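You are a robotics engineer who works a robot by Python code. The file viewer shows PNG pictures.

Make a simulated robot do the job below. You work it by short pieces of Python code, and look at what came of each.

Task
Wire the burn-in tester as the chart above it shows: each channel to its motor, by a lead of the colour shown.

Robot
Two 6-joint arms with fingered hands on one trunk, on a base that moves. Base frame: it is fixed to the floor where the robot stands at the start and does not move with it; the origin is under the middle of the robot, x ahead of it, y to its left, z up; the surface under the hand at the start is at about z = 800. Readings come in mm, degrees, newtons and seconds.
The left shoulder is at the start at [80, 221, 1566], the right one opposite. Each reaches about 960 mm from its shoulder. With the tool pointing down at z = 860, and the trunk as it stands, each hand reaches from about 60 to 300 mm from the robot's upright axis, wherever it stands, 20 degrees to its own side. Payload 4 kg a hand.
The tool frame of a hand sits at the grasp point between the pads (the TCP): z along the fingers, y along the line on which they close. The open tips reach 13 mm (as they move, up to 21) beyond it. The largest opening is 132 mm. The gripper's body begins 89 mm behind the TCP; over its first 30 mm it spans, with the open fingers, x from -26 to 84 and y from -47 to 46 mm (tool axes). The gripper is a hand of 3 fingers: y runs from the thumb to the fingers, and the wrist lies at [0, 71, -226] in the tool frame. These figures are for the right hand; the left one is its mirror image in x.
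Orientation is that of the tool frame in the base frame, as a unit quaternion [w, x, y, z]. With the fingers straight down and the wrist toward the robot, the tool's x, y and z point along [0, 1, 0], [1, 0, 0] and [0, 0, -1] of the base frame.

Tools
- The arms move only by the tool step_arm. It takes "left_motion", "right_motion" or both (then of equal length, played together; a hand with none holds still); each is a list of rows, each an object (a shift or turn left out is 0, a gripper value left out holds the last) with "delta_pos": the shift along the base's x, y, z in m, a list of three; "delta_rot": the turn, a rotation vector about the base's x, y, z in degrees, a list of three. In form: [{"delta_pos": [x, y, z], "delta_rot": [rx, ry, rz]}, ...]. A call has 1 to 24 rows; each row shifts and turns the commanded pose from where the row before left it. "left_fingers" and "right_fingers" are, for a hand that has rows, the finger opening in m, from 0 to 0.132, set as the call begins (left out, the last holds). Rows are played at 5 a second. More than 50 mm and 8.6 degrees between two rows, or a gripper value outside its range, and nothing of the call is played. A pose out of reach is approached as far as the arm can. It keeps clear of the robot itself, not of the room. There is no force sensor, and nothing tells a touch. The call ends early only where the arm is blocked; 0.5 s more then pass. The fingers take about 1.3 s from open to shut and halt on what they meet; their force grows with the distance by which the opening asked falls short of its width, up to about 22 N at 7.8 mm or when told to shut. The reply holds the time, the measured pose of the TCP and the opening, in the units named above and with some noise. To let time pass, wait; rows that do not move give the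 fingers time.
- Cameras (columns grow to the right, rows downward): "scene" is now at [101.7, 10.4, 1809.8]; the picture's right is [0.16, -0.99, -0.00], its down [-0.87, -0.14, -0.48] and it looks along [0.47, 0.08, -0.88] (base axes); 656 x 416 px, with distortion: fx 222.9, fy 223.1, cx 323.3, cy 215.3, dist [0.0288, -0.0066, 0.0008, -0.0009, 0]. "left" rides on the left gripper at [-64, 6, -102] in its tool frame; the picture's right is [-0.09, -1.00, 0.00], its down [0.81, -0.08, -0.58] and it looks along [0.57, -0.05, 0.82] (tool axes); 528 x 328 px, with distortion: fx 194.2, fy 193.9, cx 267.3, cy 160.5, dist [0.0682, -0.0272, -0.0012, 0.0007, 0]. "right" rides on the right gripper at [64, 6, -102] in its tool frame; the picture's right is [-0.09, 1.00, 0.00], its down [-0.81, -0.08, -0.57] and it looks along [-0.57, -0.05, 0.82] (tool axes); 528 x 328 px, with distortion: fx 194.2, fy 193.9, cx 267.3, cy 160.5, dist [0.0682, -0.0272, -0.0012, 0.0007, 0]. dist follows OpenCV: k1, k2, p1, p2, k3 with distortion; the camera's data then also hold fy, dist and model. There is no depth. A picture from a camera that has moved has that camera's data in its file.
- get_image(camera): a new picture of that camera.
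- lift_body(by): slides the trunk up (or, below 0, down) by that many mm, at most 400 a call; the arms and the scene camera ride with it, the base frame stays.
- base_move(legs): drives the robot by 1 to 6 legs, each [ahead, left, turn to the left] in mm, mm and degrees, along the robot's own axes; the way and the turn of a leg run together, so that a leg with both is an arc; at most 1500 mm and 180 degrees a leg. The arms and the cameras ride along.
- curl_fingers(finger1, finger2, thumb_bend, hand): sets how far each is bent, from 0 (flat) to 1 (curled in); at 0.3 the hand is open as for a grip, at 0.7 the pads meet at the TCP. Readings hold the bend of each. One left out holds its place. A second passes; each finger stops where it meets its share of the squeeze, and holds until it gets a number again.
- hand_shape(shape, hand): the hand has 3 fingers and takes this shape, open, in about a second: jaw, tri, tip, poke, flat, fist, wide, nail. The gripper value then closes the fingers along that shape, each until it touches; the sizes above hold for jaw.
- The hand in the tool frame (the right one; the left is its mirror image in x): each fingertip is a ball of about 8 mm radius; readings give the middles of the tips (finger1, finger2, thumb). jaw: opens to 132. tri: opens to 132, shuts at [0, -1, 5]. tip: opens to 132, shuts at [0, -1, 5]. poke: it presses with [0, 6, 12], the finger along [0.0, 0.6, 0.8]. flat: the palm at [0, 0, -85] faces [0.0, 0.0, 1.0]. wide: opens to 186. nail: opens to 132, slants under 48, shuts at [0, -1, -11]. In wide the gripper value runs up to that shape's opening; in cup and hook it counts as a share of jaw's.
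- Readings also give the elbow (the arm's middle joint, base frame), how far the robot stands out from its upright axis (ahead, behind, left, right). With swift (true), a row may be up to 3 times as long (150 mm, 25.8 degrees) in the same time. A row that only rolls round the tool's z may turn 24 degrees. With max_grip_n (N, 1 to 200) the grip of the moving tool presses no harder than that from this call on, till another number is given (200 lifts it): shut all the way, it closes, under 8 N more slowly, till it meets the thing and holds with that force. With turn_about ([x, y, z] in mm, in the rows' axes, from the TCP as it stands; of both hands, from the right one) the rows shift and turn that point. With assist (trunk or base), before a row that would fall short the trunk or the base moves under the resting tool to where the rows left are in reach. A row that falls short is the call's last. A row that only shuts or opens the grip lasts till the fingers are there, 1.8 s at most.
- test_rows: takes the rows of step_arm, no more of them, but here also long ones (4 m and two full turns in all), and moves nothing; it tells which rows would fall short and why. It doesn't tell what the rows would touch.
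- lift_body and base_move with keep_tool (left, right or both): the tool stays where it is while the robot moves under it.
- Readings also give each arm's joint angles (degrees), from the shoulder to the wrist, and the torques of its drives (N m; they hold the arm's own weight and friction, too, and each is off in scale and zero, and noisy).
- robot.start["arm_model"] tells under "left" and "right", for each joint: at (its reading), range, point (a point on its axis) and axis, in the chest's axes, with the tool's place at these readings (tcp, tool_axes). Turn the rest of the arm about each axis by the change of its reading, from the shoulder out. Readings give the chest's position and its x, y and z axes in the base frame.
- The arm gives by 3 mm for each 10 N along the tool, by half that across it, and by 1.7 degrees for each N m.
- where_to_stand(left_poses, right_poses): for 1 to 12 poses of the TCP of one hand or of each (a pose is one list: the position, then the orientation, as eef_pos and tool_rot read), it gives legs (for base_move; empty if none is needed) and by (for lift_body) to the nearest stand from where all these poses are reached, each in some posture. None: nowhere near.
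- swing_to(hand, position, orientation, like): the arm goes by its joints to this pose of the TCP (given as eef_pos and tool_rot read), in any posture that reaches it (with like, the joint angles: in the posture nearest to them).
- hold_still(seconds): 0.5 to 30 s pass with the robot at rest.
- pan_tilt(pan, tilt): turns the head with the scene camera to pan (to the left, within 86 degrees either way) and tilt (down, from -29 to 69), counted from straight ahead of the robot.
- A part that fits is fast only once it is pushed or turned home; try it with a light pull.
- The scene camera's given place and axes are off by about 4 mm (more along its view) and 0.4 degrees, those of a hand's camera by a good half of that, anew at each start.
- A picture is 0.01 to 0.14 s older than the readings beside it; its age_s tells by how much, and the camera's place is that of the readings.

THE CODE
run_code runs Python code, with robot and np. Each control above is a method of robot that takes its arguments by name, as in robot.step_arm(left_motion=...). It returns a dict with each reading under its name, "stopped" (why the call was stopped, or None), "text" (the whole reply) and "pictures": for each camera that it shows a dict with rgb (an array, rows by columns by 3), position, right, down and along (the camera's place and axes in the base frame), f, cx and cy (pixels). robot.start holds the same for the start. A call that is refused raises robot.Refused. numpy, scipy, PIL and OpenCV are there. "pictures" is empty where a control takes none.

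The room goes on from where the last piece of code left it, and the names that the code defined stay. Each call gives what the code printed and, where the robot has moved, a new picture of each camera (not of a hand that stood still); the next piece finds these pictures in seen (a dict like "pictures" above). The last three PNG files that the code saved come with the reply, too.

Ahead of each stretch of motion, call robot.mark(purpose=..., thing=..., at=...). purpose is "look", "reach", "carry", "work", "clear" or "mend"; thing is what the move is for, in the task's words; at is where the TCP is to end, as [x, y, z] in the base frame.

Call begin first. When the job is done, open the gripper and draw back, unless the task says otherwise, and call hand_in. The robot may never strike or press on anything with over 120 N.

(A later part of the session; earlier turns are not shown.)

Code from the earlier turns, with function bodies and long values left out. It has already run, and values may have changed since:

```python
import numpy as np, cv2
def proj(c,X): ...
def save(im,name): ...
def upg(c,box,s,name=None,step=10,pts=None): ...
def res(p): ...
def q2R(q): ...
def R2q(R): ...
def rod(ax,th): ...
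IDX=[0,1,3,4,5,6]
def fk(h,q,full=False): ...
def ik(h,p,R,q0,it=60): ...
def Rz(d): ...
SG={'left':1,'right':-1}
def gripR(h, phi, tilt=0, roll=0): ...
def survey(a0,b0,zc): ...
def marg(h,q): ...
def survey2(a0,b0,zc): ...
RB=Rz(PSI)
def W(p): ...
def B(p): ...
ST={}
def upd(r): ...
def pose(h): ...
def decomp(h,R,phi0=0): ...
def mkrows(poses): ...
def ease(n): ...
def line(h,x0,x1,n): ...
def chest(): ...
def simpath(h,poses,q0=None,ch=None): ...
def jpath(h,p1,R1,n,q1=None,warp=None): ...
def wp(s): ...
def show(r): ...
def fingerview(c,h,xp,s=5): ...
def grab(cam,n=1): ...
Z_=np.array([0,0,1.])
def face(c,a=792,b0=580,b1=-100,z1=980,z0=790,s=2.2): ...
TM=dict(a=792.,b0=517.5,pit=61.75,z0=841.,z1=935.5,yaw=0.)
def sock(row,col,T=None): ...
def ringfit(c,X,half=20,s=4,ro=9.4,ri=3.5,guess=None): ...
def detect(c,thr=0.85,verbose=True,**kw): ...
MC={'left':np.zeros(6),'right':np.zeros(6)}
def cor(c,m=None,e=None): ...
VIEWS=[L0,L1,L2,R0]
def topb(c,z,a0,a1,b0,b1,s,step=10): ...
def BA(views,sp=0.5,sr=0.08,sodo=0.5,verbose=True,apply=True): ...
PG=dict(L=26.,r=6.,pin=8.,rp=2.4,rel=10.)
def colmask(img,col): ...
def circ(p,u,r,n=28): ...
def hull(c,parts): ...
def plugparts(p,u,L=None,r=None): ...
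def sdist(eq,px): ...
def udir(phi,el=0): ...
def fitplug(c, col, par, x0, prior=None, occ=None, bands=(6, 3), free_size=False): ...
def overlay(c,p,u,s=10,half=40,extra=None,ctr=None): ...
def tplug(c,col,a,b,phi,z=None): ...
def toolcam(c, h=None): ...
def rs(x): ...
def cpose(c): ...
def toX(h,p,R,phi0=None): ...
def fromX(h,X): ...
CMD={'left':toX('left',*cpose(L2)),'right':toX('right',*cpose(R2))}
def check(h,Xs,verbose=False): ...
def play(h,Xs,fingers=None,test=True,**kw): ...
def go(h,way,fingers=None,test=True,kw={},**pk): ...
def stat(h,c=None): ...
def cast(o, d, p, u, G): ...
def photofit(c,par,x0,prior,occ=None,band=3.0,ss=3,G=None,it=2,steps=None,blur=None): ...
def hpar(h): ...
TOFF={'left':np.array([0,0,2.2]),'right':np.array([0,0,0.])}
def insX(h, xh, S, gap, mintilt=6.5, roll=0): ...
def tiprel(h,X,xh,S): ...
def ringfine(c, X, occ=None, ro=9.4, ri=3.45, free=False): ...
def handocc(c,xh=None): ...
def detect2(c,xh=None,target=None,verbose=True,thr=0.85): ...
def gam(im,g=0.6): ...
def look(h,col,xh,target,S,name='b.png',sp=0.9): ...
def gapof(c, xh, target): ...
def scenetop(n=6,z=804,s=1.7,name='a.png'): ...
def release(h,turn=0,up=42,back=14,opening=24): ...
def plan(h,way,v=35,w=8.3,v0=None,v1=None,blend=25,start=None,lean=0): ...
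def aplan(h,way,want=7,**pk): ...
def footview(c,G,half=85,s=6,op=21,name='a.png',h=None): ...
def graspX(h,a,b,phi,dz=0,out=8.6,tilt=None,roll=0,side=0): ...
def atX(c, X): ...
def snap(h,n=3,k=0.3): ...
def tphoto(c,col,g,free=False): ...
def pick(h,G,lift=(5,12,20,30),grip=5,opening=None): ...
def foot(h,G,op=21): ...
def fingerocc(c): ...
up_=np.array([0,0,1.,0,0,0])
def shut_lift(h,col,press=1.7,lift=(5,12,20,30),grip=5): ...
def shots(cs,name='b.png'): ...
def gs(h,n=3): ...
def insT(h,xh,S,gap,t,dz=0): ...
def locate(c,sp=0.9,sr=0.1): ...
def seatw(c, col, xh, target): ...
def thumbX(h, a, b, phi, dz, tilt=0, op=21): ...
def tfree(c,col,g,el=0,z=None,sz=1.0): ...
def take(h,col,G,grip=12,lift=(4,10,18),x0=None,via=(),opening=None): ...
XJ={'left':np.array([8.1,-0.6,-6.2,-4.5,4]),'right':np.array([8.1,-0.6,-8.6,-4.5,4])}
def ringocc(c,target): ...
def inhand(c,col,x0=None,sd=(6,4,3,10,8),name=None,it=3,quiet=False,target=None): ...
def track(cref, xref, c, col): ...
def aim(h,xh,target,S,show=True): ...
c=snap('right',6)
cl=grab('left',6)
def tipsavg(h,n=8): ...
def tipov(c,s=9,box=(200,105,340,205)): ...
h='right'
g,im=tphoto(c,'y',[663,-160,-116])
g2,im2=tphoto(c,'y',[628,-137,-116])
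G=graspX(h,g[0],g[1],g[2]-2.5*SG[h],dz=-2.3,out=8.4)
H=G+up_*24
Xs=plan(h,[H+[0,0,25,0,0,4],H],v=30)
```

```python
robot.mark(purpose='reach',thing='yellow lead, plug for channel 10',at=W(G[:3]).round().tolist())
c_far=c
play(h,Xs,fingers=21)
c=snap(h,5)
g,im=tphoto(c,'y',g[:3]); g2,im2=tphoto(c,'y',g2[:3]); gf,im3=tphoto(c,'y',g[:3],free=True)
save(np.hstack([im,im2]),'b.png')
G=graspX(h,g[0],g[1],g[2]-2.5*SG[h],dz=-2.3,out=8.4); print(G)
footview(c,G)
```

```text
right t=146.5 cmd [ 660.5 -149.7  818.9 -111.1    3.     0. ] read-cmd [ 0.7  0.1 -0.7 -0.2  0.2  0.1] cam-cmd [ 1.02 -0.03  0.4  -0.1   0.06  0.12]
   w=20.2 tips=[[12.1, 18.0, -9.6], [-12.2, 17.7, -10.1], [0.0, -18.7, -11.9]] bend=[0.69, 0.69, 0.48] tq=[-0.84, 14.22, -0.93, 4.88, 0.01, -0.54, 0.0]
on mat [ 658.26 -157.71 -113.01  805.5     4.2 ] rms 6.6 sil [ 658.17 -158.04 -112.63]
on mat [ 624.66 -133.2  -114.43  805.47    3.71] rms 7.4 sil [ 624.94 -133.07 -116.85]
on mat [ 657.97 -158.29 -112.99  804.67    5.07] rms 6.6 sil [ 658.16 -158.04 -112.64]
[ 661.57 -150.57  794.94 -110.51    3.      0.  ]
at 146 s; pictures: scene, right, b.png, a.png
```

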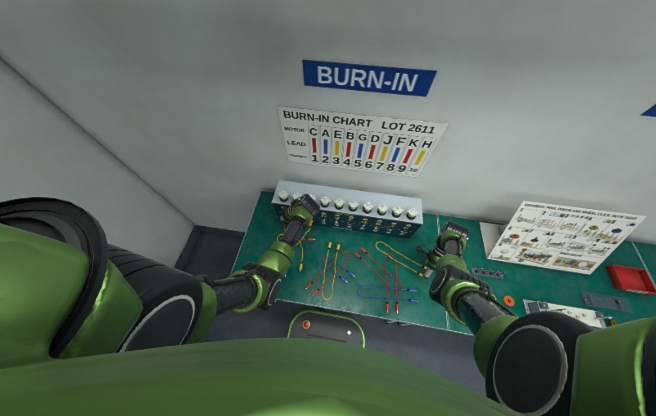

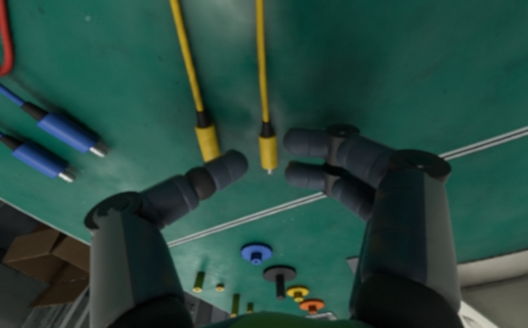

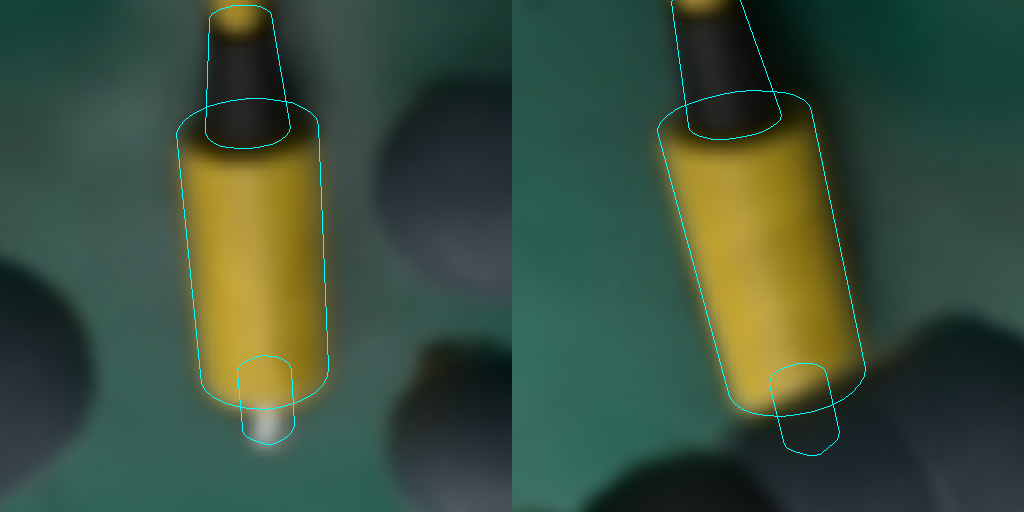

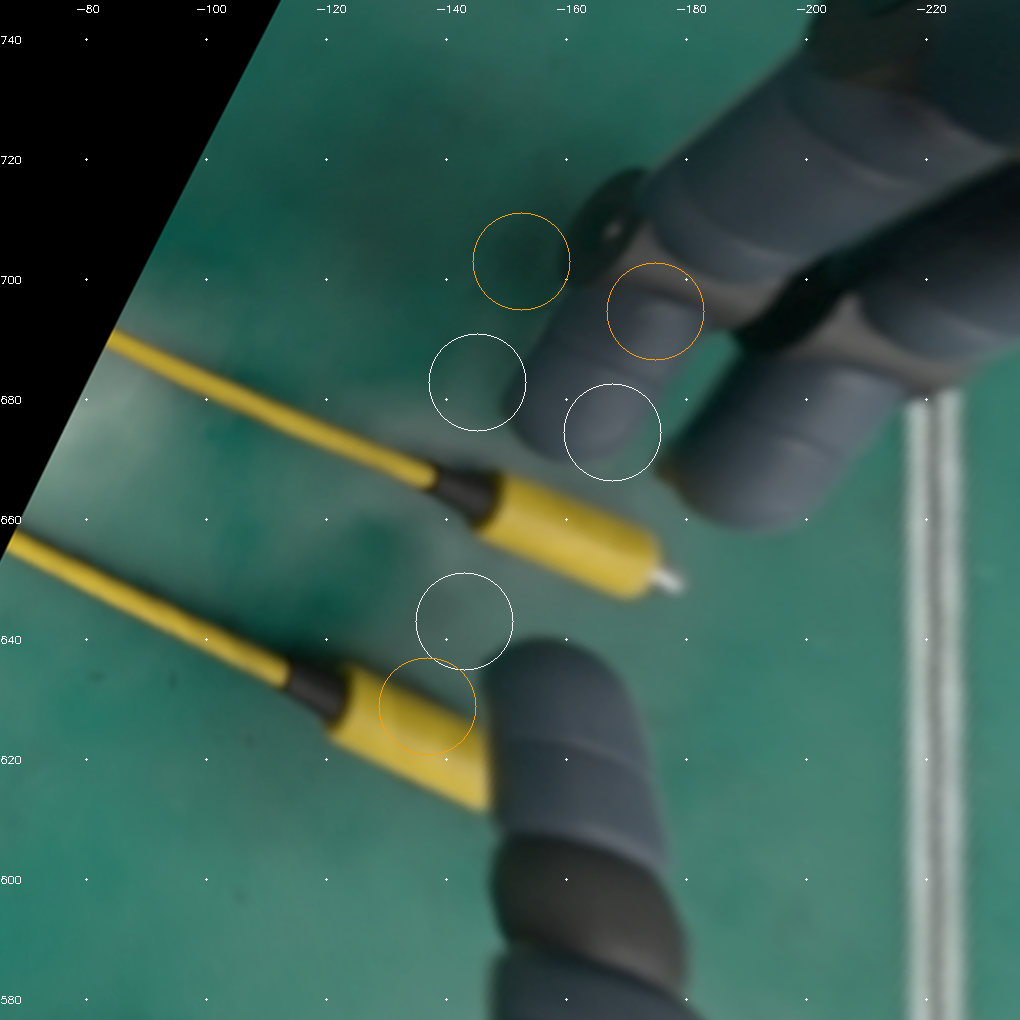

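```python
XH,cs=take(h,'y',G,grip=13)
```

```text
right t=148.0 cmd [ 661.6 -150.6  794.9 -110.5    3.     0. ] read-cmd [ 1.9 -1.2  3.1  0.   0.  -0.3] cam-cmd [ 1.17  1.16  2.7   0.17 -0.15 -0.27]
   w=21.6 tips=[[12.6, 18.2, -10.3], [-12.2, 17.7, -10.1], [0.6, -18.6, -12.9]] bend=[0.7, 0.69, 0.48] tq=[-0.55, 15.17, -0.73, 3.2, 0.09, 0.86, 0.03]
right t=148.9 cmd [ 661.6 -150.6  794.9 -110.5    3.     0. ] read-cmd [ 2.3  0.2  3.2  0.   0.  -0.3] cam-cmd [ 1.77 -0.29  1.89  0.09 -0.06 -0.08]
   w=6.4 tips=[[12.2, 11.1, -10.3], [-11.9, 10.5, -10.3], [-0.3, -13.1, -13.0]] bend=[0.73, 0.73, 0.54] tq=[-0.45, 13.79, -0.79, 3.32, 0.11, 0.87, 0.04]
right t=150.2 cmd [ 661.6 -150.6  812.9 -110.5    3.     0. ] read-cmd [ 0.4 -0.6  1.3  0.   0.  -0. ] cam-cmd [ 0.55  0.6   1.19  0.15 -0.05  0.  ]
   w=6.6 tips=[[12.1, 9.2, -11.6], [-12.1, 9.4, -11.3], [0.5, -12.0, -13.3]] bend=[0.74, 0.74, 0.55] tq=[-0.87, 14.77, -0.72, 4.97, -0.03, -0.56, 0.04]
inhand [ 6.93 -2.36 -8.66 -8.32  0.2 ] rms 9.3
inhand [ 9.59 -2.56 -6.07 -7.75 -1.44] rms 7.3
at 150 s; pictures: scene, right, b.png
```

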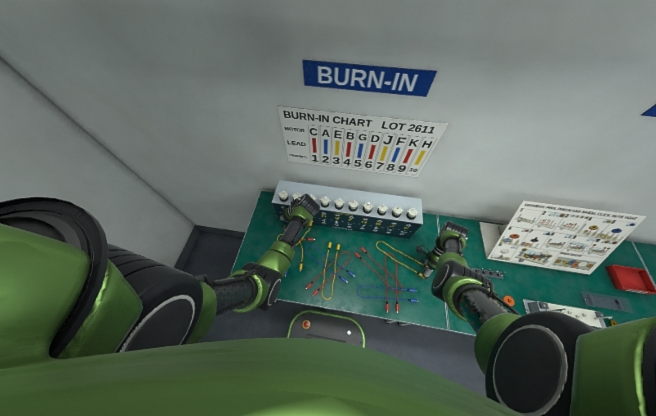

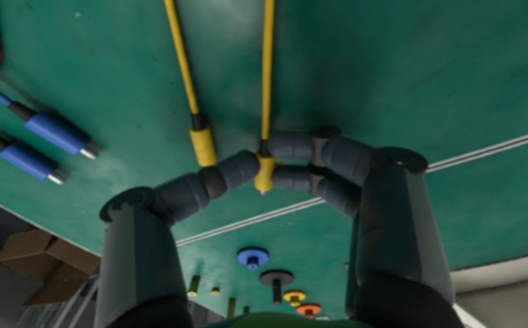

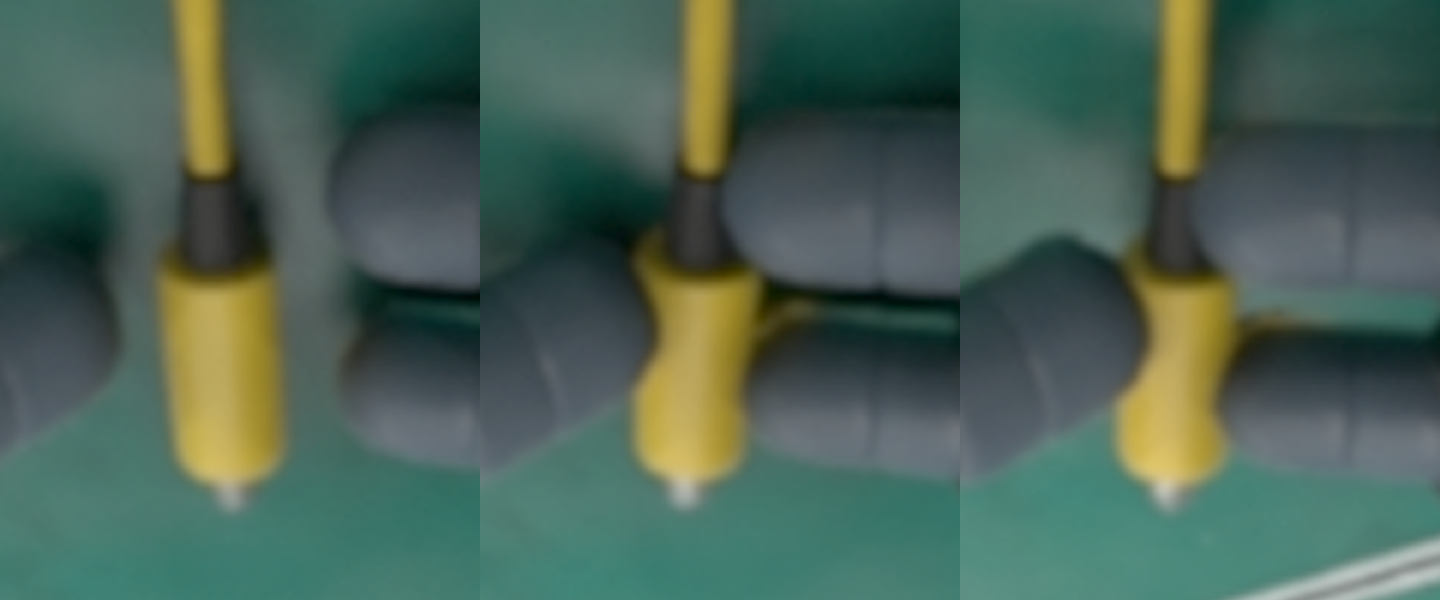

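```python
c=gs(h,6)
xb,im=inhand(c,'y',XH)
xb2,im2=inhand(c,'y',[8.1,-2,-8.6,-7,3])
save(np.hstack([im,im2]),'a.png')
```

```text
right t=150.2 cmd [ 661.6 -150.6  812.9 -110.5    3.     0. ] read-cmd [ 0.4 -0.6  1.3  0.   0.  -0. ] cam-cmd [ 0.55  0.6   1.19  0.15 -0.05  0.  ]
   w=6.6 tips=[[12.1, 9.2, -11.6], [-12.1, 9.4, -11.3], [0.5, -12.0, -13.3]] bend=[0.74, 0.74, 0.55] tq=[-0.87, 14.77, -0.72, 4.97, -0.03, -0.56, 0.04]
inhand [10.31 -2.65 -5.23 -7.75 -2.31] rms 6.9
inhand [ 7.58 -2.28 -8.49 -7.73  0.68] rms 7.3
at 150 s; pictures: a.png
```

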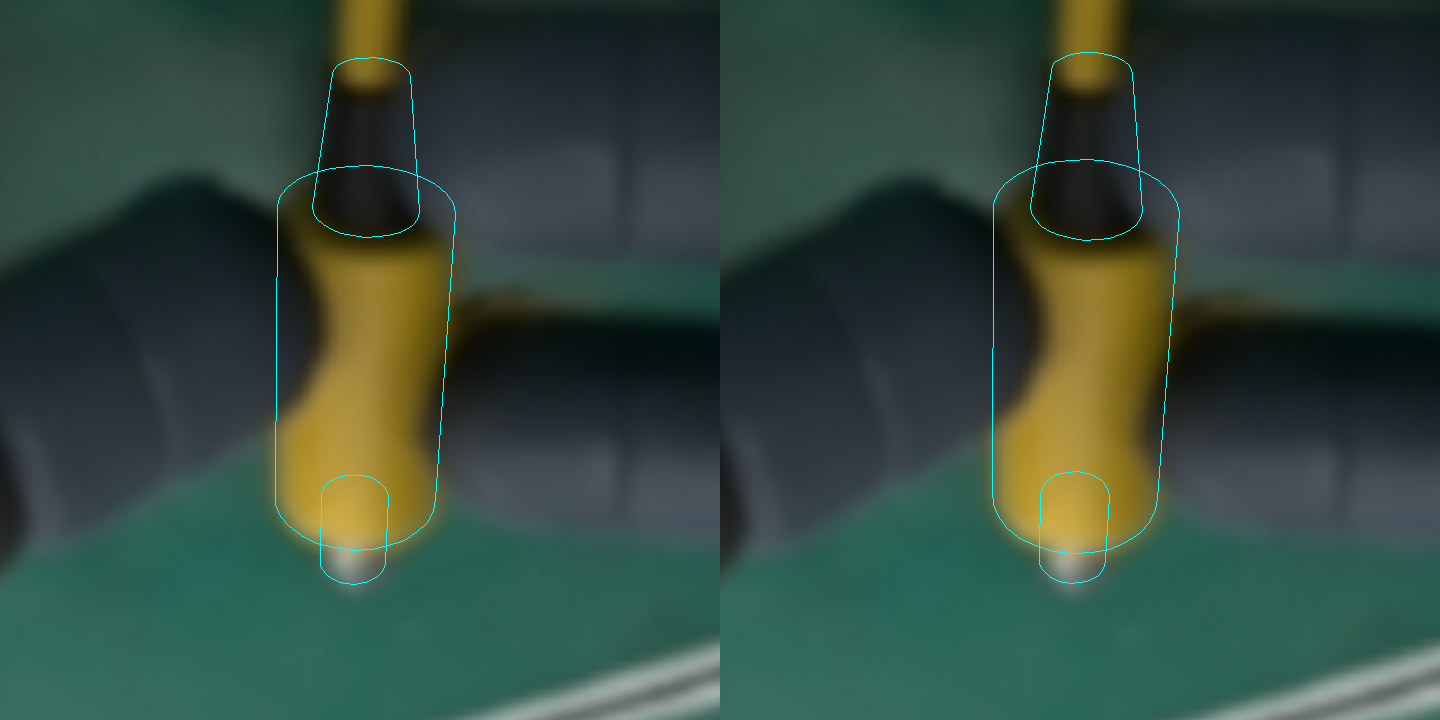

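```python
def lin(c,gm):
    d=dict(c); d['rgb']=255*(c['rgb'].astype(float)/255)**gm*(1.0 if gm==1 else 1.5); return d
c0=cs[0]; tc=toolcam(c0); occ=fingerocc(c0)
x0=np.array([8.0,-0.6,-7.7,-2.5,3.0]); sd=np.array([6,4,10,10,20])
for gm in (1,1.6,2.2):
    for bl in (0.8,1.0,1.2,1.4):
        x,s,e=photofit(lin(tc,gm),hpar(h),x0,lambda x:(x-x0)/sd*2,occ=occ,steps=[.25,.25,.25,1,1],it=2,blur=bl)
        print(gm,bl,x,round(e,2))
```

```text
1 0.8 [ 9.07 -1.51 -6.74 -2.75 -1.96] 8.14
1 1.0 [ 9.77 -1.61 -5.93 -2.63 -2.82] 7.82
1 1.2 [ 9.96 -1.65 -5.7  -2.57 -3.18] 7.62
1 1.4 [10.13 -1.69 -5.49 -2.57 -3.67] 7.53
1.6 0.8 [ 8.04 -1.43 -7.88 -2.86 -0.28] 8.5
1.6 1.0 [ 8.59 -1.49 -7.28 -2.82 -1.23] 8.11
1.6 1.2 [ 8.16 -1.46 -7.8  -2.83 -0.91] 8.13
1.6 1.4 [ 9.26 -1.57 -6.54 -2.73 -2.18] 7.94
2.2 0.8 [ 7.22 -1.36 -8.81 -2.98  0.88] 6.95
2.2 1.0 [ 7.42 -1.4  -8.64 -2.93  0.45] 6.67
2.2 1.2 [ 8.13 -1.53 -7.83 -2.91 -0.32] 6.44
2.2 1.4 [ 8.83 -1.62 -7.07 -2.81 -1.07] 6.57
at 150 s; pictures: none, as the robot has not moved
```

```python
_pf=photofit
def photofit(c,*a,**k):
    if c['name']=='right':
        k.setdefault('blur',1.15); return _pf(lin(c,2.2),*a,**k)
    return _pf(c,*a,**k)
XH,im=inhand(c,'y',[8.1,-2,-8.0,-7,0.5])
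S=B(sock(0,9)); T0=5.5
XT=XH.copy(); XT[4]+=3
F=insT(h,XT,S,12,T0); print(F)
way=[[664,-160,829,-100,3,0],[690,-150,835,-50,3,0],[700,-100,835,-10,4,0],[715,-45,834,F[3],T0,0],F]
Xs=aplan(h,way,v=28,blend=30); print(Xs.round(0))
robot.mark(purpose='carry',thing='yellow plug to channel 10',at=W(F[:3]).round().tolist())
play(h,Xs)
c=gs(h,6); xb,im=inhand(c,'y',XH); save(im,'b.png')
```

```text
inhand [ 7.73 -2.26 -8.15 -8.06  1.27] rms 8.2
[754.47 -34.93 830.25   8.15   5.5    0.  ]
plan rows 17 lean 0 margin 12.9
[[ 662. -151.  813. -111.    3.    0.]
 [ 664. -157.  824. -103.    3.    0.]
 [ 667. -158.  829.  -94.    3.    0.]
 [ 671. -157.  831.  -86.    3.    0.]
 [ 675. -156.  832.  -78.    3.    0.]
 [ 679. -154.  833.  -70.    3.    0.]
 [ 684. -152.  834.  -62.    3.    0.]
 [ 687. -149.  834.  -54.    3.    0.]
 [ 690. -143.  835.  -46.    3.    0.]
 [ 693. -135.  835.  -38.    3.    0.]
 [ 695. -125.  835.  -30.    3.    0.]
 [ 697. -115.  835.  -22.    4.    0.]
 [ 700. -103.  835.  -14.    4.    0.]
 [ 704.  -87.  835.   -6.    4.    0.]
 [ 710.  -64.  834.    2.    5.    0.]
 [ 726.  -43.  833.    8.    5.    0.]
 [ 743.  -38.  831.    8.    6.    0.]
 [ 754.  -35.  830.    8.    6.    0.]]
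right t=154.1 cmd [754.5 -34.9 830.2   8.2   5.5   0. ] read-cmd [ 1.   0.5  0.4  0.  -0.2 -0.1] cam-cmd [ 2.06 -0.31 -0.84  0.11 -0.16 -0.09]
   w=6.5 tips=[[12.1, 9.2, -11.6], [-12.1, 9.4, -11.3], [0.5, -12.0, -13.3]] bend=[0.74, 0.74, 0.55] tq=[-0.84, 12.85, -0.94, 5.72, -0.39, 0.08, 0.12]
inhand [ 8.35 -2.55 -9.5  -8.15 -6.1 ] rms 6.9
at 154 s; pictures: scene, right, b.png
```

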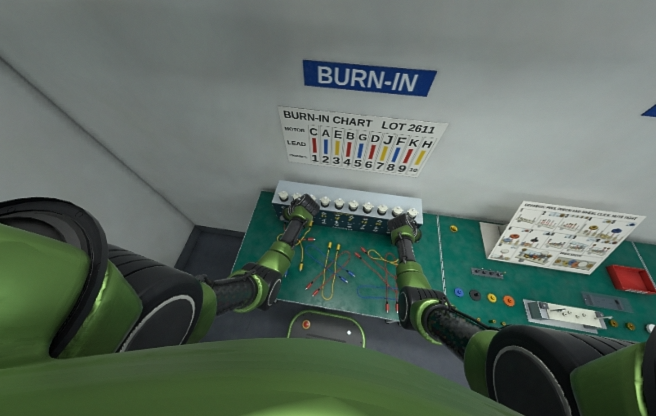

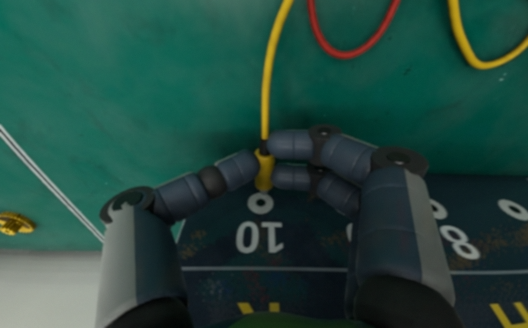

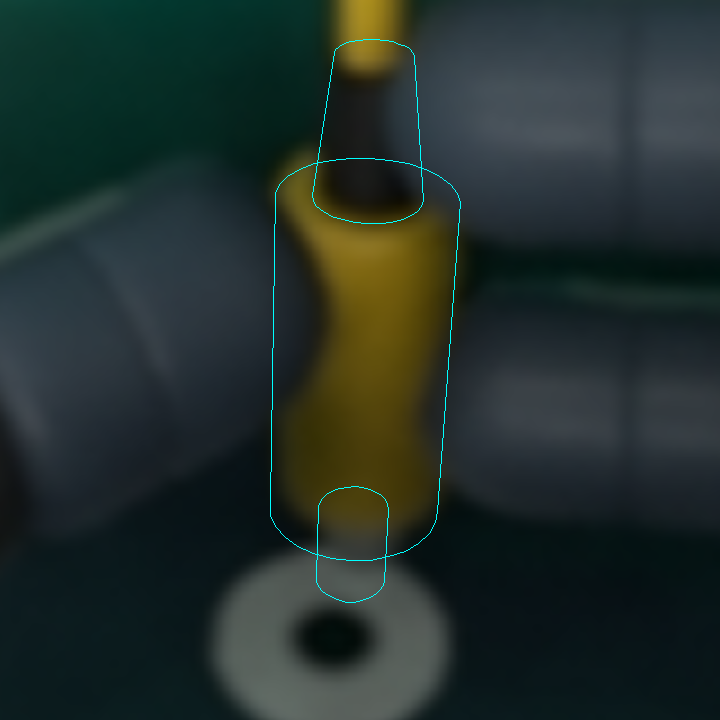

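```python
c=gs(h,8)
c['det']=detect2(c,XH,(0,9))
print(len(VIEWS),[v['name'] for v in VIEWS])
shots((cs[2],c))
xb,im=inhand(c,'y',XH,target=(0,9)); 
Xn,cc=locate(c,2.0,0.25); print('actual-cmd',Xn-CMD[h],tiprel(h,Xn,XT,S))
pts=[proj(cor(c),sock(0,k)) for k in range(6,10)]
save(gam(upg(c,(200,120,528,300),4,step=0,pts=pts),0.6),'a.png')
```

```text
right t=154.1 cmd [754.5 -34.9 830.2   8.2   5.5   0. ] read-cmd [ 1.   0.5  0.4  0.  -0.2 -0.1] cam-cmd [ 2.06 -0.31 -0.84  0.11 -0.16 -0.09]
   w=6.5 tips=[[12.1, 9.2, -11.6], [-12.1, 9.4, -11.3], [0.5, -12.0, -13.3]] bend=[0.74, 0.74, 0.55] tq=[-0.84, 12.85, -0.94, 5.72, -0.39, 0.08, 0.12]
 ring 0 10 0.96 [-1.62  0.79] r [9.24 3.07] 0.53 0.93
13 ['left', 'left', 'left', 'right', 'left', 'left', 'left', 'left', 'left', 'left', 'left', 'left', 'left']
inhand [ 7.47 -1.58 -7.05 -5.68  3.54] rms 7.0
actual-cmd [ 1.66  1.28 -1.31  0.16 -0.18 -0.06] (array([-10.31,   1.35,  -1.39]), array([0.27, 1.01]))
at 154 s; pictures: b.png, a.png
```

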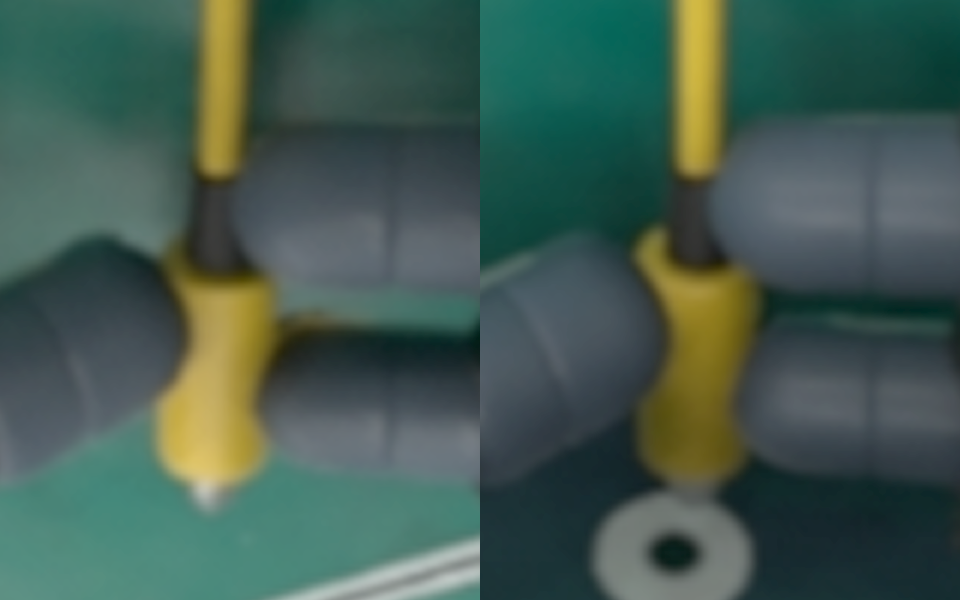

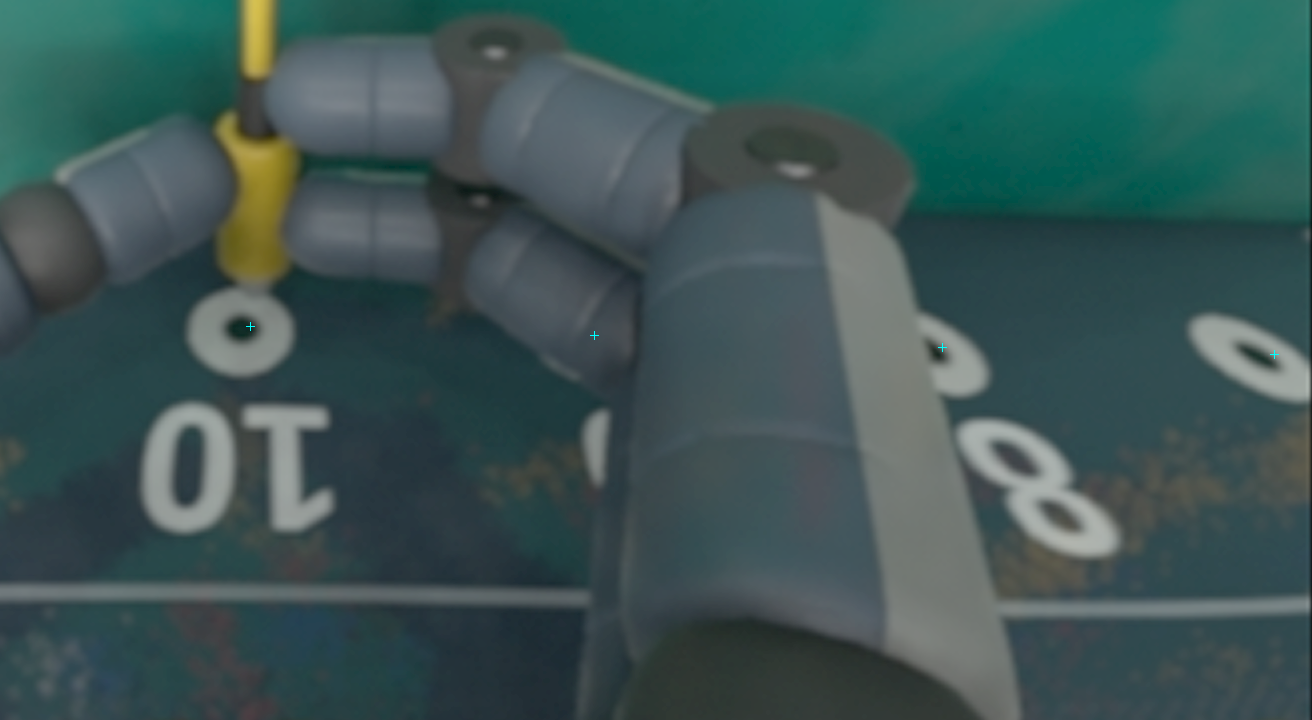

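```python
LINKS={'right':[[(375,145),(430,160),(426,178),(457,300),(462,328),(340,328),(350,222),(333,211),(305,192),(308,121),(343,123)],[(97,203),(126,184),(200,168),(232,150),(245,185),(172,222),(198,328),(100,328)]]}
def linkocc(c):
    o=np.zeros(c['rgb'].shape[:2],np.uint8)
    for p in LINKS.get(c['name'],[]): cv2.fillPoly(o,[np.array(p,np.int32)],1)
    return o>0
def detect3(c,xh,target,verbose=True,skip=()):
    det=detect2(c,xh,target,verbose=verbose); c['det']=det
    if not det or c['name'] not in LINKS: return det
    _,cc=locate(c,2.0,0.2); occ=handocc(c,xh)|linkocc(c); have={(r,k) for r,k,_ in det}; det=list(det)
    for row in (0,1):
        for col in range(10):
            if (row,col) in have or (row,col) in skip or (row,col) in DONE: continue
            X=sock(row,col)
            if (X-cc['position'])@cc['along']<20: continue
            uv=proj(cc,X)
            if not(3<uv[0]<525 and 3<uv[1]<325): continue
            o=ringfine(cc,X,occ)
            if o is None or o[2]>1.5 or o[3]<0.45 or o[1][3]-o[1][2]<25 or np.hypot(*o[1][:2])>3.5: continue
            det.append((row,col,o[0]))
            if verbose: print(' ring+',row,col+1,o[1][:2],o[1][5:7],round(o[2],2),round(o[3],2))
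    c['det']=det; return det
DONE={(0,0),(0,1),(0,2)}
detect3(c,XH,(0,9))
Xn,cc=locate(c,2.0,0.25); print('actual-cmd',Xn-CMD[h],tiprel(h,Xn,XT,S))
print([ (proj(cc,sock(r,k))-u).round(2) for r,k,u in c['det']])
E=BA(VIEWS+[c],sp=0.9,sr=0.1,apply=False)
```

```text
ring 0 10 0.96 [-1.62  0.79] r [9.24 3.07] 0.53 0.93
 ring+ 0 7 [-1.75 -0.19] [9.47 3.11] 0.7 1.0
 ring+ 0 8 [-1.66 -0.3 ] [9.41 3.81] 0.49 0.48
actual-cmd [-0.3   1.49  0.25 -0.13 -0.2  -0.22] (array([-12.28,   1.44,   0.17]), array([-0.02,  1.01]))
[array([-0.07, -0.07]), array([-0.16, -0.07]), array([0.25, 0.13])]
{'a': 794.16, 'b0': 521.81, 'pit': 61.99, 'z0': 839.29, 'z1': 934.33, 'yaw': 0.23} sd [0.61 0.56 0.04 1.3  1.3  0.1 ]
{'left': array([-1.14,  0.56,  1.65, -0.21, -0.03, -0.36]), 'right': array([ 1.79, -0.52, -2.62,  0.02,  0.1 ,  0.05])} sd [0.55 0.84 1.13 0.08 0.09 0.08 0.93 0.97 1.3  0.13 0.15 0.12]
odo [ 0.08  0.01 -0.  ] cost 13.8 180
[[-0.    0.17  0.53 -0.    0.03  0.03]
 [ 0.92 -0.02  0.3   0.    0.03 -0.  ]
 [ 0.53 -0.06 -0.72 -0.   -0.04  0.  ]]
at 154 s; pictures: none, as the robot has not moved
```

```python
CMD[h]=np.r_[Xn[:3],CMD[h][3:]+0.5*(Xn-CMD[h])[3:]]
T0=5.0
robot.mark(purpose='work',thing='yellow plug into channel 10',at=W(insT(h,XT,S,-8,T0)[:3]).round().tolist())
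play(h,[CMD[h],insT(h,XT,S,6,T0),insT(h,XT,S,2,T0)],test=False)
def aim3(h,xh,target,S,show=True,sp=1.5):
    c=gs(h,5); detect3(c,xh,target,verbose=False)
    Xn,cc=locate(c,sp,0.12); d,ang=tiprel(h,Xn,xh,S)
    print('rings',[(r,k+1) for r,k,_ in c['det']],'actual-cmd',Xn-CMD[h],'tip',d,ang)
    if show:
        m=proj(toolcam(c),hpar(h)(xh)[0]); save(gam(upg(c,(m[0]-50,m[1]-42,m[0]+50,m[1]+53),8,step=0)),'b.png')
    return c,Xn
c,Xn=aim3(h,XT,(0,9),S)
```

```text
right t=155.0 cmd [764.4 -34.9 830.5   8.2   5.    0. ] read-cmd [ 1.2 -0.7 -0.4  0.  -0.2  0. ] cam-cmd [ 1.66 -0.57 -0.18  0.14 -0.29 -0.06]
   w=6.5 tips=[[12.1, 9.2, -11.6], [-12.1, 9.4, -11.3], [0.5, -12.0, -13.3]] bend=[0.74, 0.74, 0.55] tq=[-0.59, 13.98, -0.96, 5.84, -0.47, 0.11, 0.09]
rings [(0, 8), (0, 10)] actual-cmd [ 0.34 -0.5  -0.26  0.07 -0.29  0.04] tip [-1.61 -0.47 -0.4 ] [0.18 0.39]
at 155 s; pictures: scene, right, b.png
```

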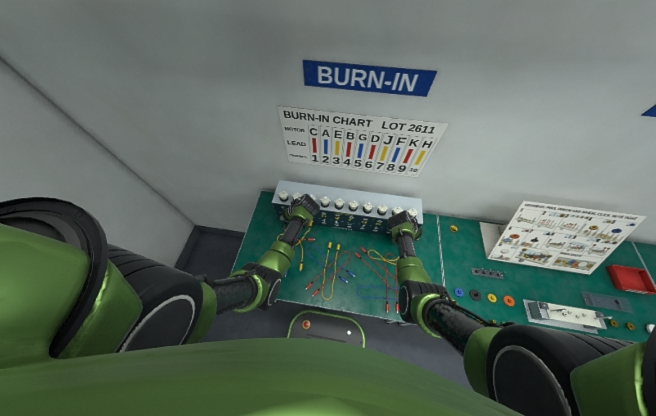

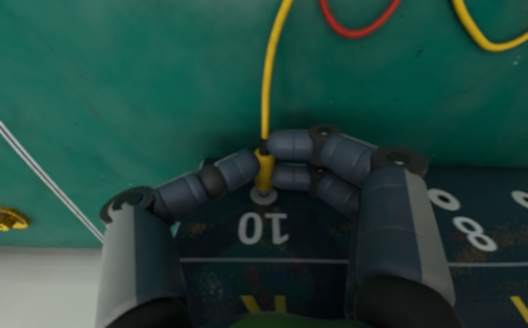

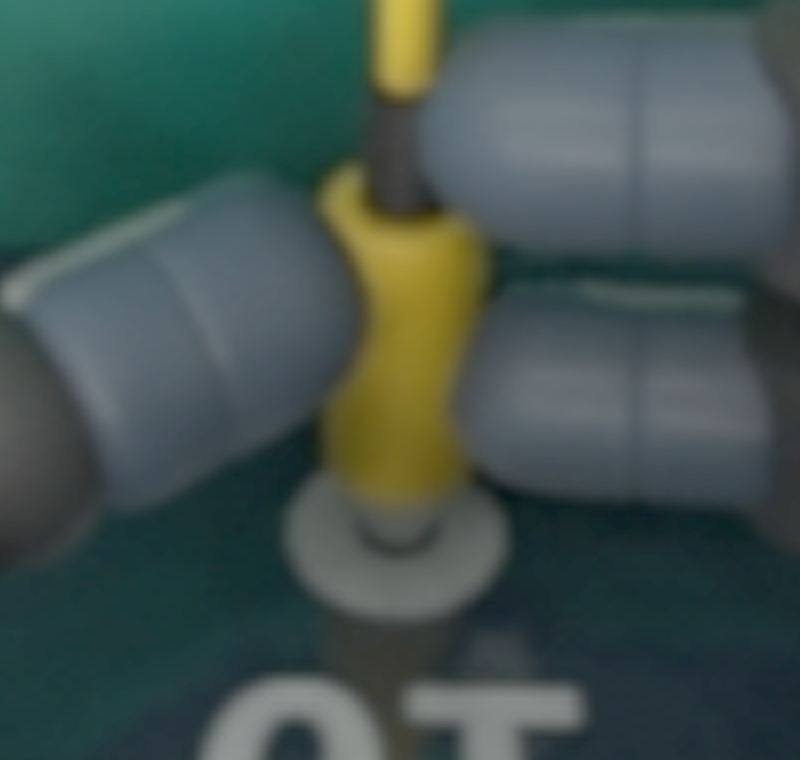

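```python
play(h,[CMD[h]]+[insT(h,XT,S,g_,T0,d_) for g_,d_ in ((0,0.3),(-2,0.5),(-4.5,1.0),(-7,1.4),(-9.5,1.7))],test=False)
c,Xn=aim3(h,XT,(0,9),S); 
xb,im=inhand(c,'y',XH,target=(0,9)); seatw(c,'y',xb,(0,9))
```

```text
right t=156.4 cmd [775.9 -34.9 832.2   8.2   5.    0. ] read-cmd [-4.6 -2.1 -1.5  0.  -0.5  0.1] cam-cmd [-3.67 -0.24 -1.72  0.04 -0.48 -0.09]
   w=5.2 tips=[[12.2, 8.5, -10.3], [-11.3, 10.1, -11.3], [-0.1, -11.2, -13.5]] bend=[0.74, 0.74, 0.56] tq=[-0.75, 21.94, -0.89, 9.47, -0.98, 2.19, 1.16]
rings [(0, 8)] actual-cmd [-4.53  0.24 -2.    0.05 -0.49 -0.09] tip [ 5.04  0.31 -0.52] [0.16 0.21]
inhand [  2.98  -0.18 -10.03  -2.18  -3.59] rms 6.7
ring shows 10.61 mm
at 156 s; pictures: scene, right, b.png
```

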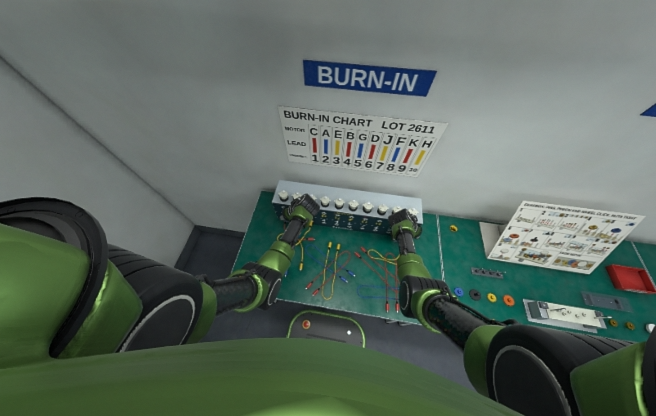

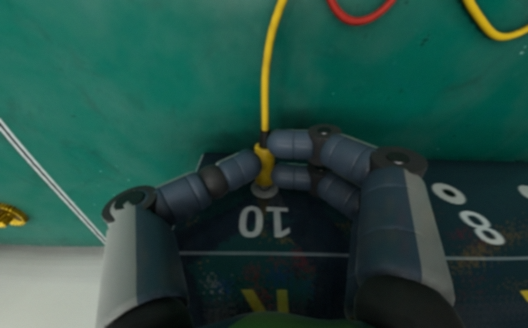

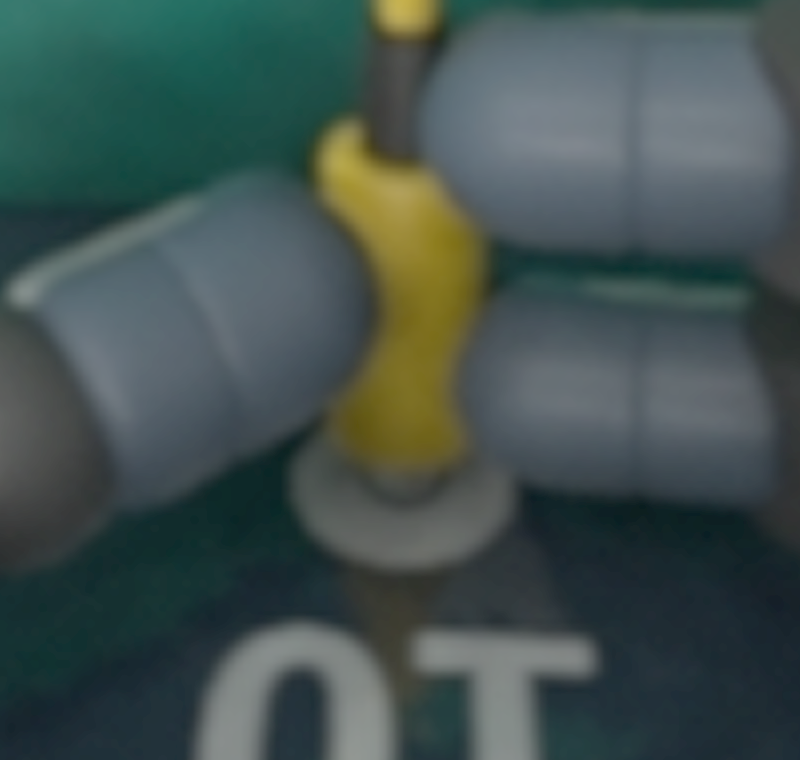

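```python
c=gs(h,10)
def ringat(c,target,xh):
    # find the target ring although the plug hides part of it
    cc=cor(c); occ=handocc(c,xh); best=None
    for dz in (-2,0,2):
        o=ringfine(cc,sock(*target)+Z_*dz,occ,ro=9.25,ri=3.2)
        if o is not None and (best is None or o[2]<best[2]): best=o
    return best
xb=np.array([3.5,-1.2,-8,-6,-3])
o=ringat(c,(0,9),xb); print(o)
detect3(c,xb,(0,9))
if not any((r,k)==(0,9) for r,k,_ in c['det']): c['det'].append((0,9,o[0]))
Xn,cc=locate(c,1.5,0.12); print(Xn-CMD[h],Xn)
def insock(c,cc,col,target,x0=(1,0,0,0,0),sd=(5,8,10,.4,.4)):
    # plug pose with its pin in the socket: depth, yaw, elevation, offsets b and z of the pin at the face
    S=B(sock(*target)); x0=np.array(x0,float); sd=np.array(sd,float)
    def par(x):
        u=udir(x[1],x[2]); return W(S+[0,x[3],x[4]]+u*(x[0]-PG['L']/2-PG['pin'])),RB@u
    body=np.zeros(c['rgb'].shape[:2],np.uint8); cv2.fillConvexPoly(body,np.round(hull(cc,plugparts(*par(x0))['body'])[0]).astype(np.int32),1)
    occ=fingerocc(c)|(ringocc(c,target)&~(cv2.erode(body,np.ones((3,3),np.uint8))>0))
    x,s,e=photofit(cc,par,x0,lambda x:(x-x0)/sd*2,occ=occ,steps=[.25,1,1,.25,.25],it=3)
    print('in socket: depth,yaw,el,db,dz',x,'rms',round(e,1)); return x,overlay(cc,*par(x),s=9,half=40)
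x,im=insock(c,cc,'y',(0,9)); x2,im2=insock(c,cc,'y',(0,9),x0=(2,0,10,0,0))
save(gam(np.hstack([im,im2]),0.7),'a.png')
```

```text
right t=156.4 cmd [775.9 -34.9 832.2   8.2   5.    0. ] read-cmd [-4.6 -2.1 -1.5  0.  -0.5  0.1] cam-cmd [-3.67 -0.24 -1.72  0.04 -0.48 -0.09]
   w=5.2 tips=[[12.2, 8.5, -10.3], [-11.3, 10.1, -11.3], [-0.1, -11.2, -13.5]] bend=[0.74, 0.74, 0.56] tq=[-0.75, 21.94, -0.89, 9.47, -0.98, 2.19, 1.16]
(array([264.17, 186.96]), array([ 0.65,  3.15,  0.47, 34.17,  3.88,  9.29,  3.22,  0.01,  0.1 ]), 0.7692316880918812, np.float64(0.34081346423562414))
 ring 0 8 0.97 [-1.68  1.12] r [9.18 3.08] 0.81 1.0
 ring+ 0 10 [1.22 0.28] [9.25 3.33] 1.09 0.5
[-5.59 -0.97 -1.25  0.01 -0.49 -0.05] [770.3  -35.87 830.94   8.16   4.51  -0.05]
in socket: depth,yaw,el,db,dz [ 2.04  2.18  8.23  0.08 -0.04] rms 7.6
in socket: depth,yaw,el,db,dz [ 2.63  2.38 10.53  0.11  0.  ] rms 7.1
at 156 s; pictures: a.png
```

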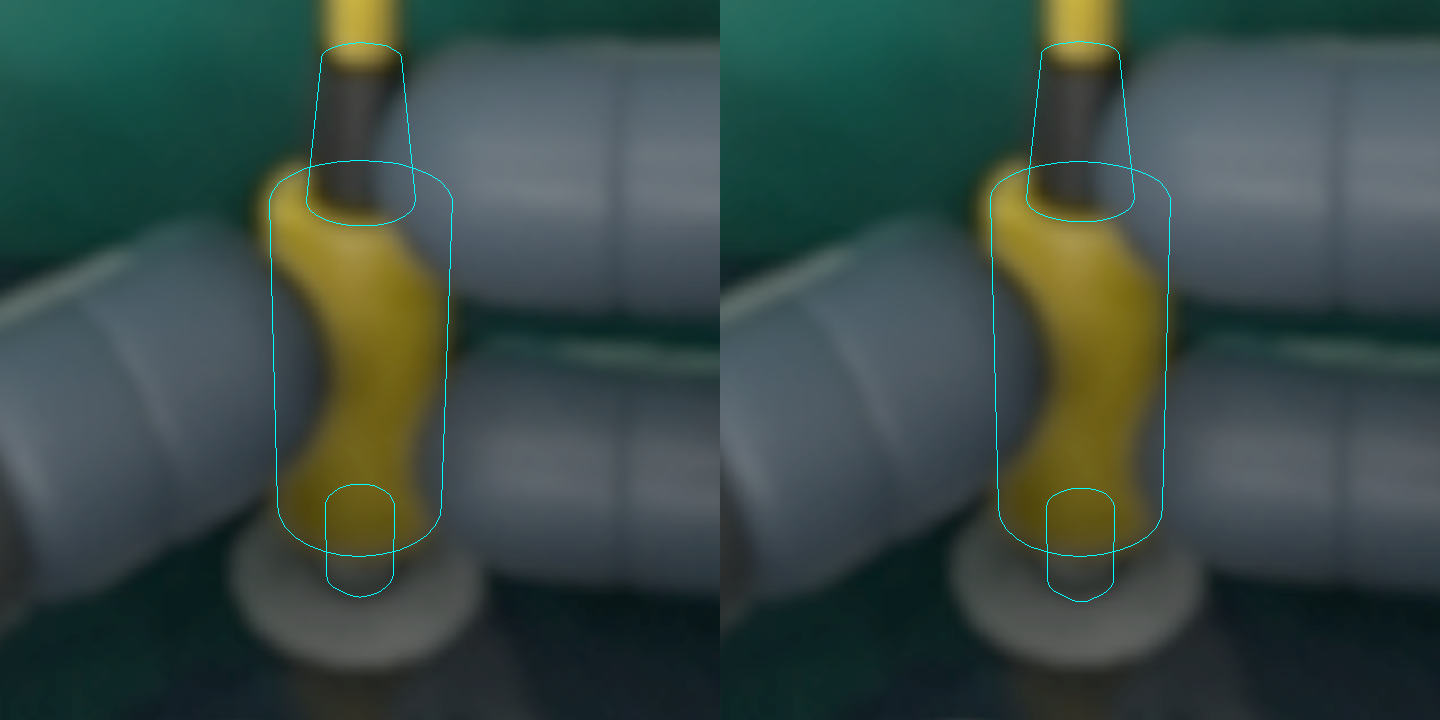

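```python
def jac(h,Pb):
    c_,Rc=chest(); q=np.array(ST[h+'_joint angles'])[IDX]; p,R,P,A=fk(h,q,True)
    P=np.array([B(Rc@v+c_) for v in P]); A=(RB.T@Rc@A.T).T
    return np.cross(A,(Pb-P)/1000),A   # torque per N of force that the hand exerts at Pb
def force(h,t0,Pb=None,t1=None):
    Pb=CMD[h][:3]+[20,0,8] if Pb is None else Pb
    J,A=jac(h,Pb); d=(np.array(ST[h+'_joint torques'] if t1 is None else t1)-np.array(t0))[IDX]
    w=1/np.array([0.5,1.0,0.5,0.12,0.12,0.08])
    F=np.linalg.lstsq(J*w[:,None],d*w,rcond=None)[0]
    print('force by hand',F.round(1),'resid',(J@F-d).round(2)); return F
t0=[-0.59, 13.98, -0.96, 5.84, -0.47, 0.11, 0.09]
force(h,t0,S); force(h,t0,np.array([793,-75,920.]))
print(jac(h,S)[0].round(3))
```

```text
force by hand [11.7 -1.5 -1.6] resid [ 0.26 -0.28  0.22 -0.01  0.08 -0.09]
force by hand [13.4 -2.7 -0.4] resid [ 0.23  0.47  0.2  -0.3  -0.03 -0.94]
[[-0.06 -0.5  -0.  ]
 [ 0.73  0.01  0.5 ]
 [ 0.38  0.01  0.36]
 [-0.03  0.18 -0.06]
 [ 0.2   0.09  0.02]
 [ 0.09 -0.01  0.02]]
at 156 s; pictures: none, as the robot has not moved
```

```python
X=CMD[h]
play(h,[X,X+[-1.5,0.4,0.6,0,0,0],X+[-1.5,0.8,1.7,0,0,0]],test=False)
def sockcheck(h,col,target,xb,t0,x0=(2,0,5,0,0)):
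    c=gs(h,8); o=ringat(c,target,xb); detect3(c,xb,target,verbose=False)
    if o is not None and not any((r,k)==target for r,k,_ in c['det']): c['det'].append((*target,o[0]))
    Xn,cc=locate(c,1.5,0.12); print('rings',[(r,k+1) for r,k,_ in c['det']],'actual',Xn.round(1),'-cmd',(Xn-CMD[h]).round(1))
    force(h,t0,B(sock(*target)))
    x,im=insock(c,cc,col,target,x0)
    m=proj(toolcam(c),hpar(h)(XJ[h])[0]); save(gam(np.hstack([upg(c,(m[0]-40,m[1]-35,m[0]+40,m[1]+45),9,step=0),im]),0.65),'b.png')
    return c,Xn,x
c,Xn,x=sockcheck(h,'y',(0,9),xb,t0)
```

```text
right t=157.4 cmd [774.4 -34.1 833.9   8.2   5.    0. ] read-cmd [-3.6 -1.8 -1.4  0.  -0.5  0.1] cam-cmd [-2.52 -1.9  -2.24  0.09 -0.58 -0.03]
   w=4.1 tips=[[12.2, 8.5, -10.3], [-12.4, 8.7, -10.0], [0.1, -10.2, -13.9]] bend=[0.74, 0.74, 0.56] tq=[-1.49, 21.62, -0.84, 9.88, -0.8, 1.87, 0.98]
rings [(0, 8), (0, 10)] actual [770.5 -35.6 832.2   8.2   4.4   0. ] -cmd [-3.9 -1.5 -1.7  0.1 -0.6  0. ]
force by hand [8.6 0.4 2.5] resid [ 0.21 -0.08  0.14 -0.01  0.07 -0.09]
in socket: depth,yaw,el,db,dz [2.93 2.29 9.9  0.16 0.  ] rms 7.1
at 157 s; pictures: scene, b.png
```

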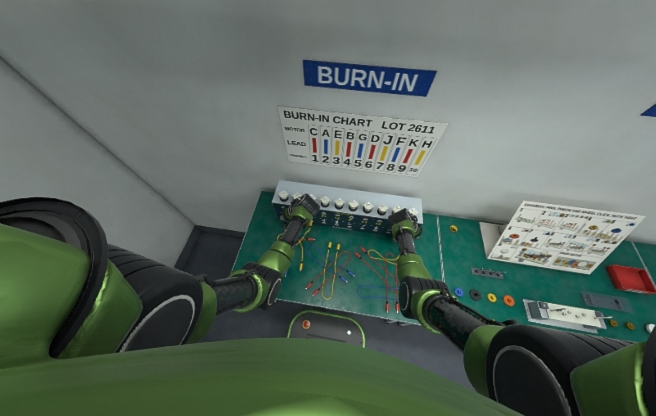

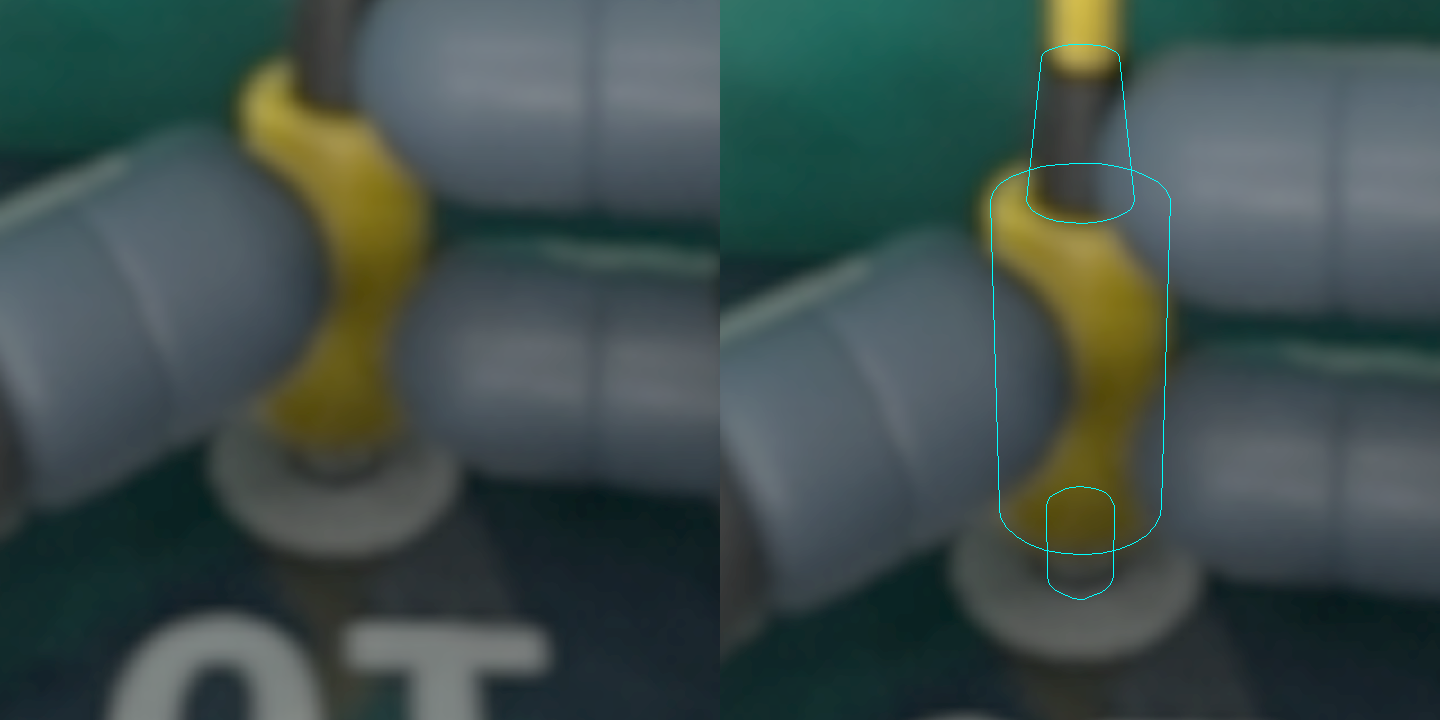

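```python
X=CMD[h]; XA=np.r_[Xn[:3],X[3:]]
Gs=np.array([768.4,-36.4,824.9,6.0,6.0,0])
robot.mark(purpose='mend',thing='yellow plug in channel 10: grip it deeper',at=W(Gs[:3]).round().tolist())
play(h,[X,(X+XA)/2,XA+[0.3,0,-0.3,0,0,0]],test=False)
X=CMD[h]
play(h,[X,X,X,X+(Gs-X)*0.4,Gs],fingers=19,test=False,max_grip_n=200)
c,Xn,x=sockcheck(h,'y',(0,9),np.array([8.4,-0.6,-11.5,-4,-3]),t0)
```

```text
right t=160.2 cmd [768.4 -36.4 824.9   6.    6.    0. ] read-cmd [ 1.5 -0.  -0.5 -0.   0.1  0. ] cam-cmd [ 1.27 -0.33 -0.34  0.15  0.09  0.09]
   w=18.8 tips=[[11.9, 17.0, -11.4], [-12.6, 18.3, -11.1], [0.1, -17.9, -11.5]] bend=[0.7, 0.7, 0.49] tq=[-0.5, 14.01, -0.91, 5.53, -0.54, 0.05, 0.1]
rings [(0, 8), (0, 10)] actual [768.3 -36.3 825.    6.1   6.1   0.1] -cmd [-0.1  0.1  0.1  0.1  0.1  0.1]
force by hand [ 0.1 -0.5 -0.5] resid [ 0.15 -0.24  0.15  0.02  0.01 -0.01]
in socket: depth,yaw,el,db,dz [ 4.81 -0.12 16.26  0.13 -0.08] rms 5.9
at 160 s; pictures: scene, right, b.png
```

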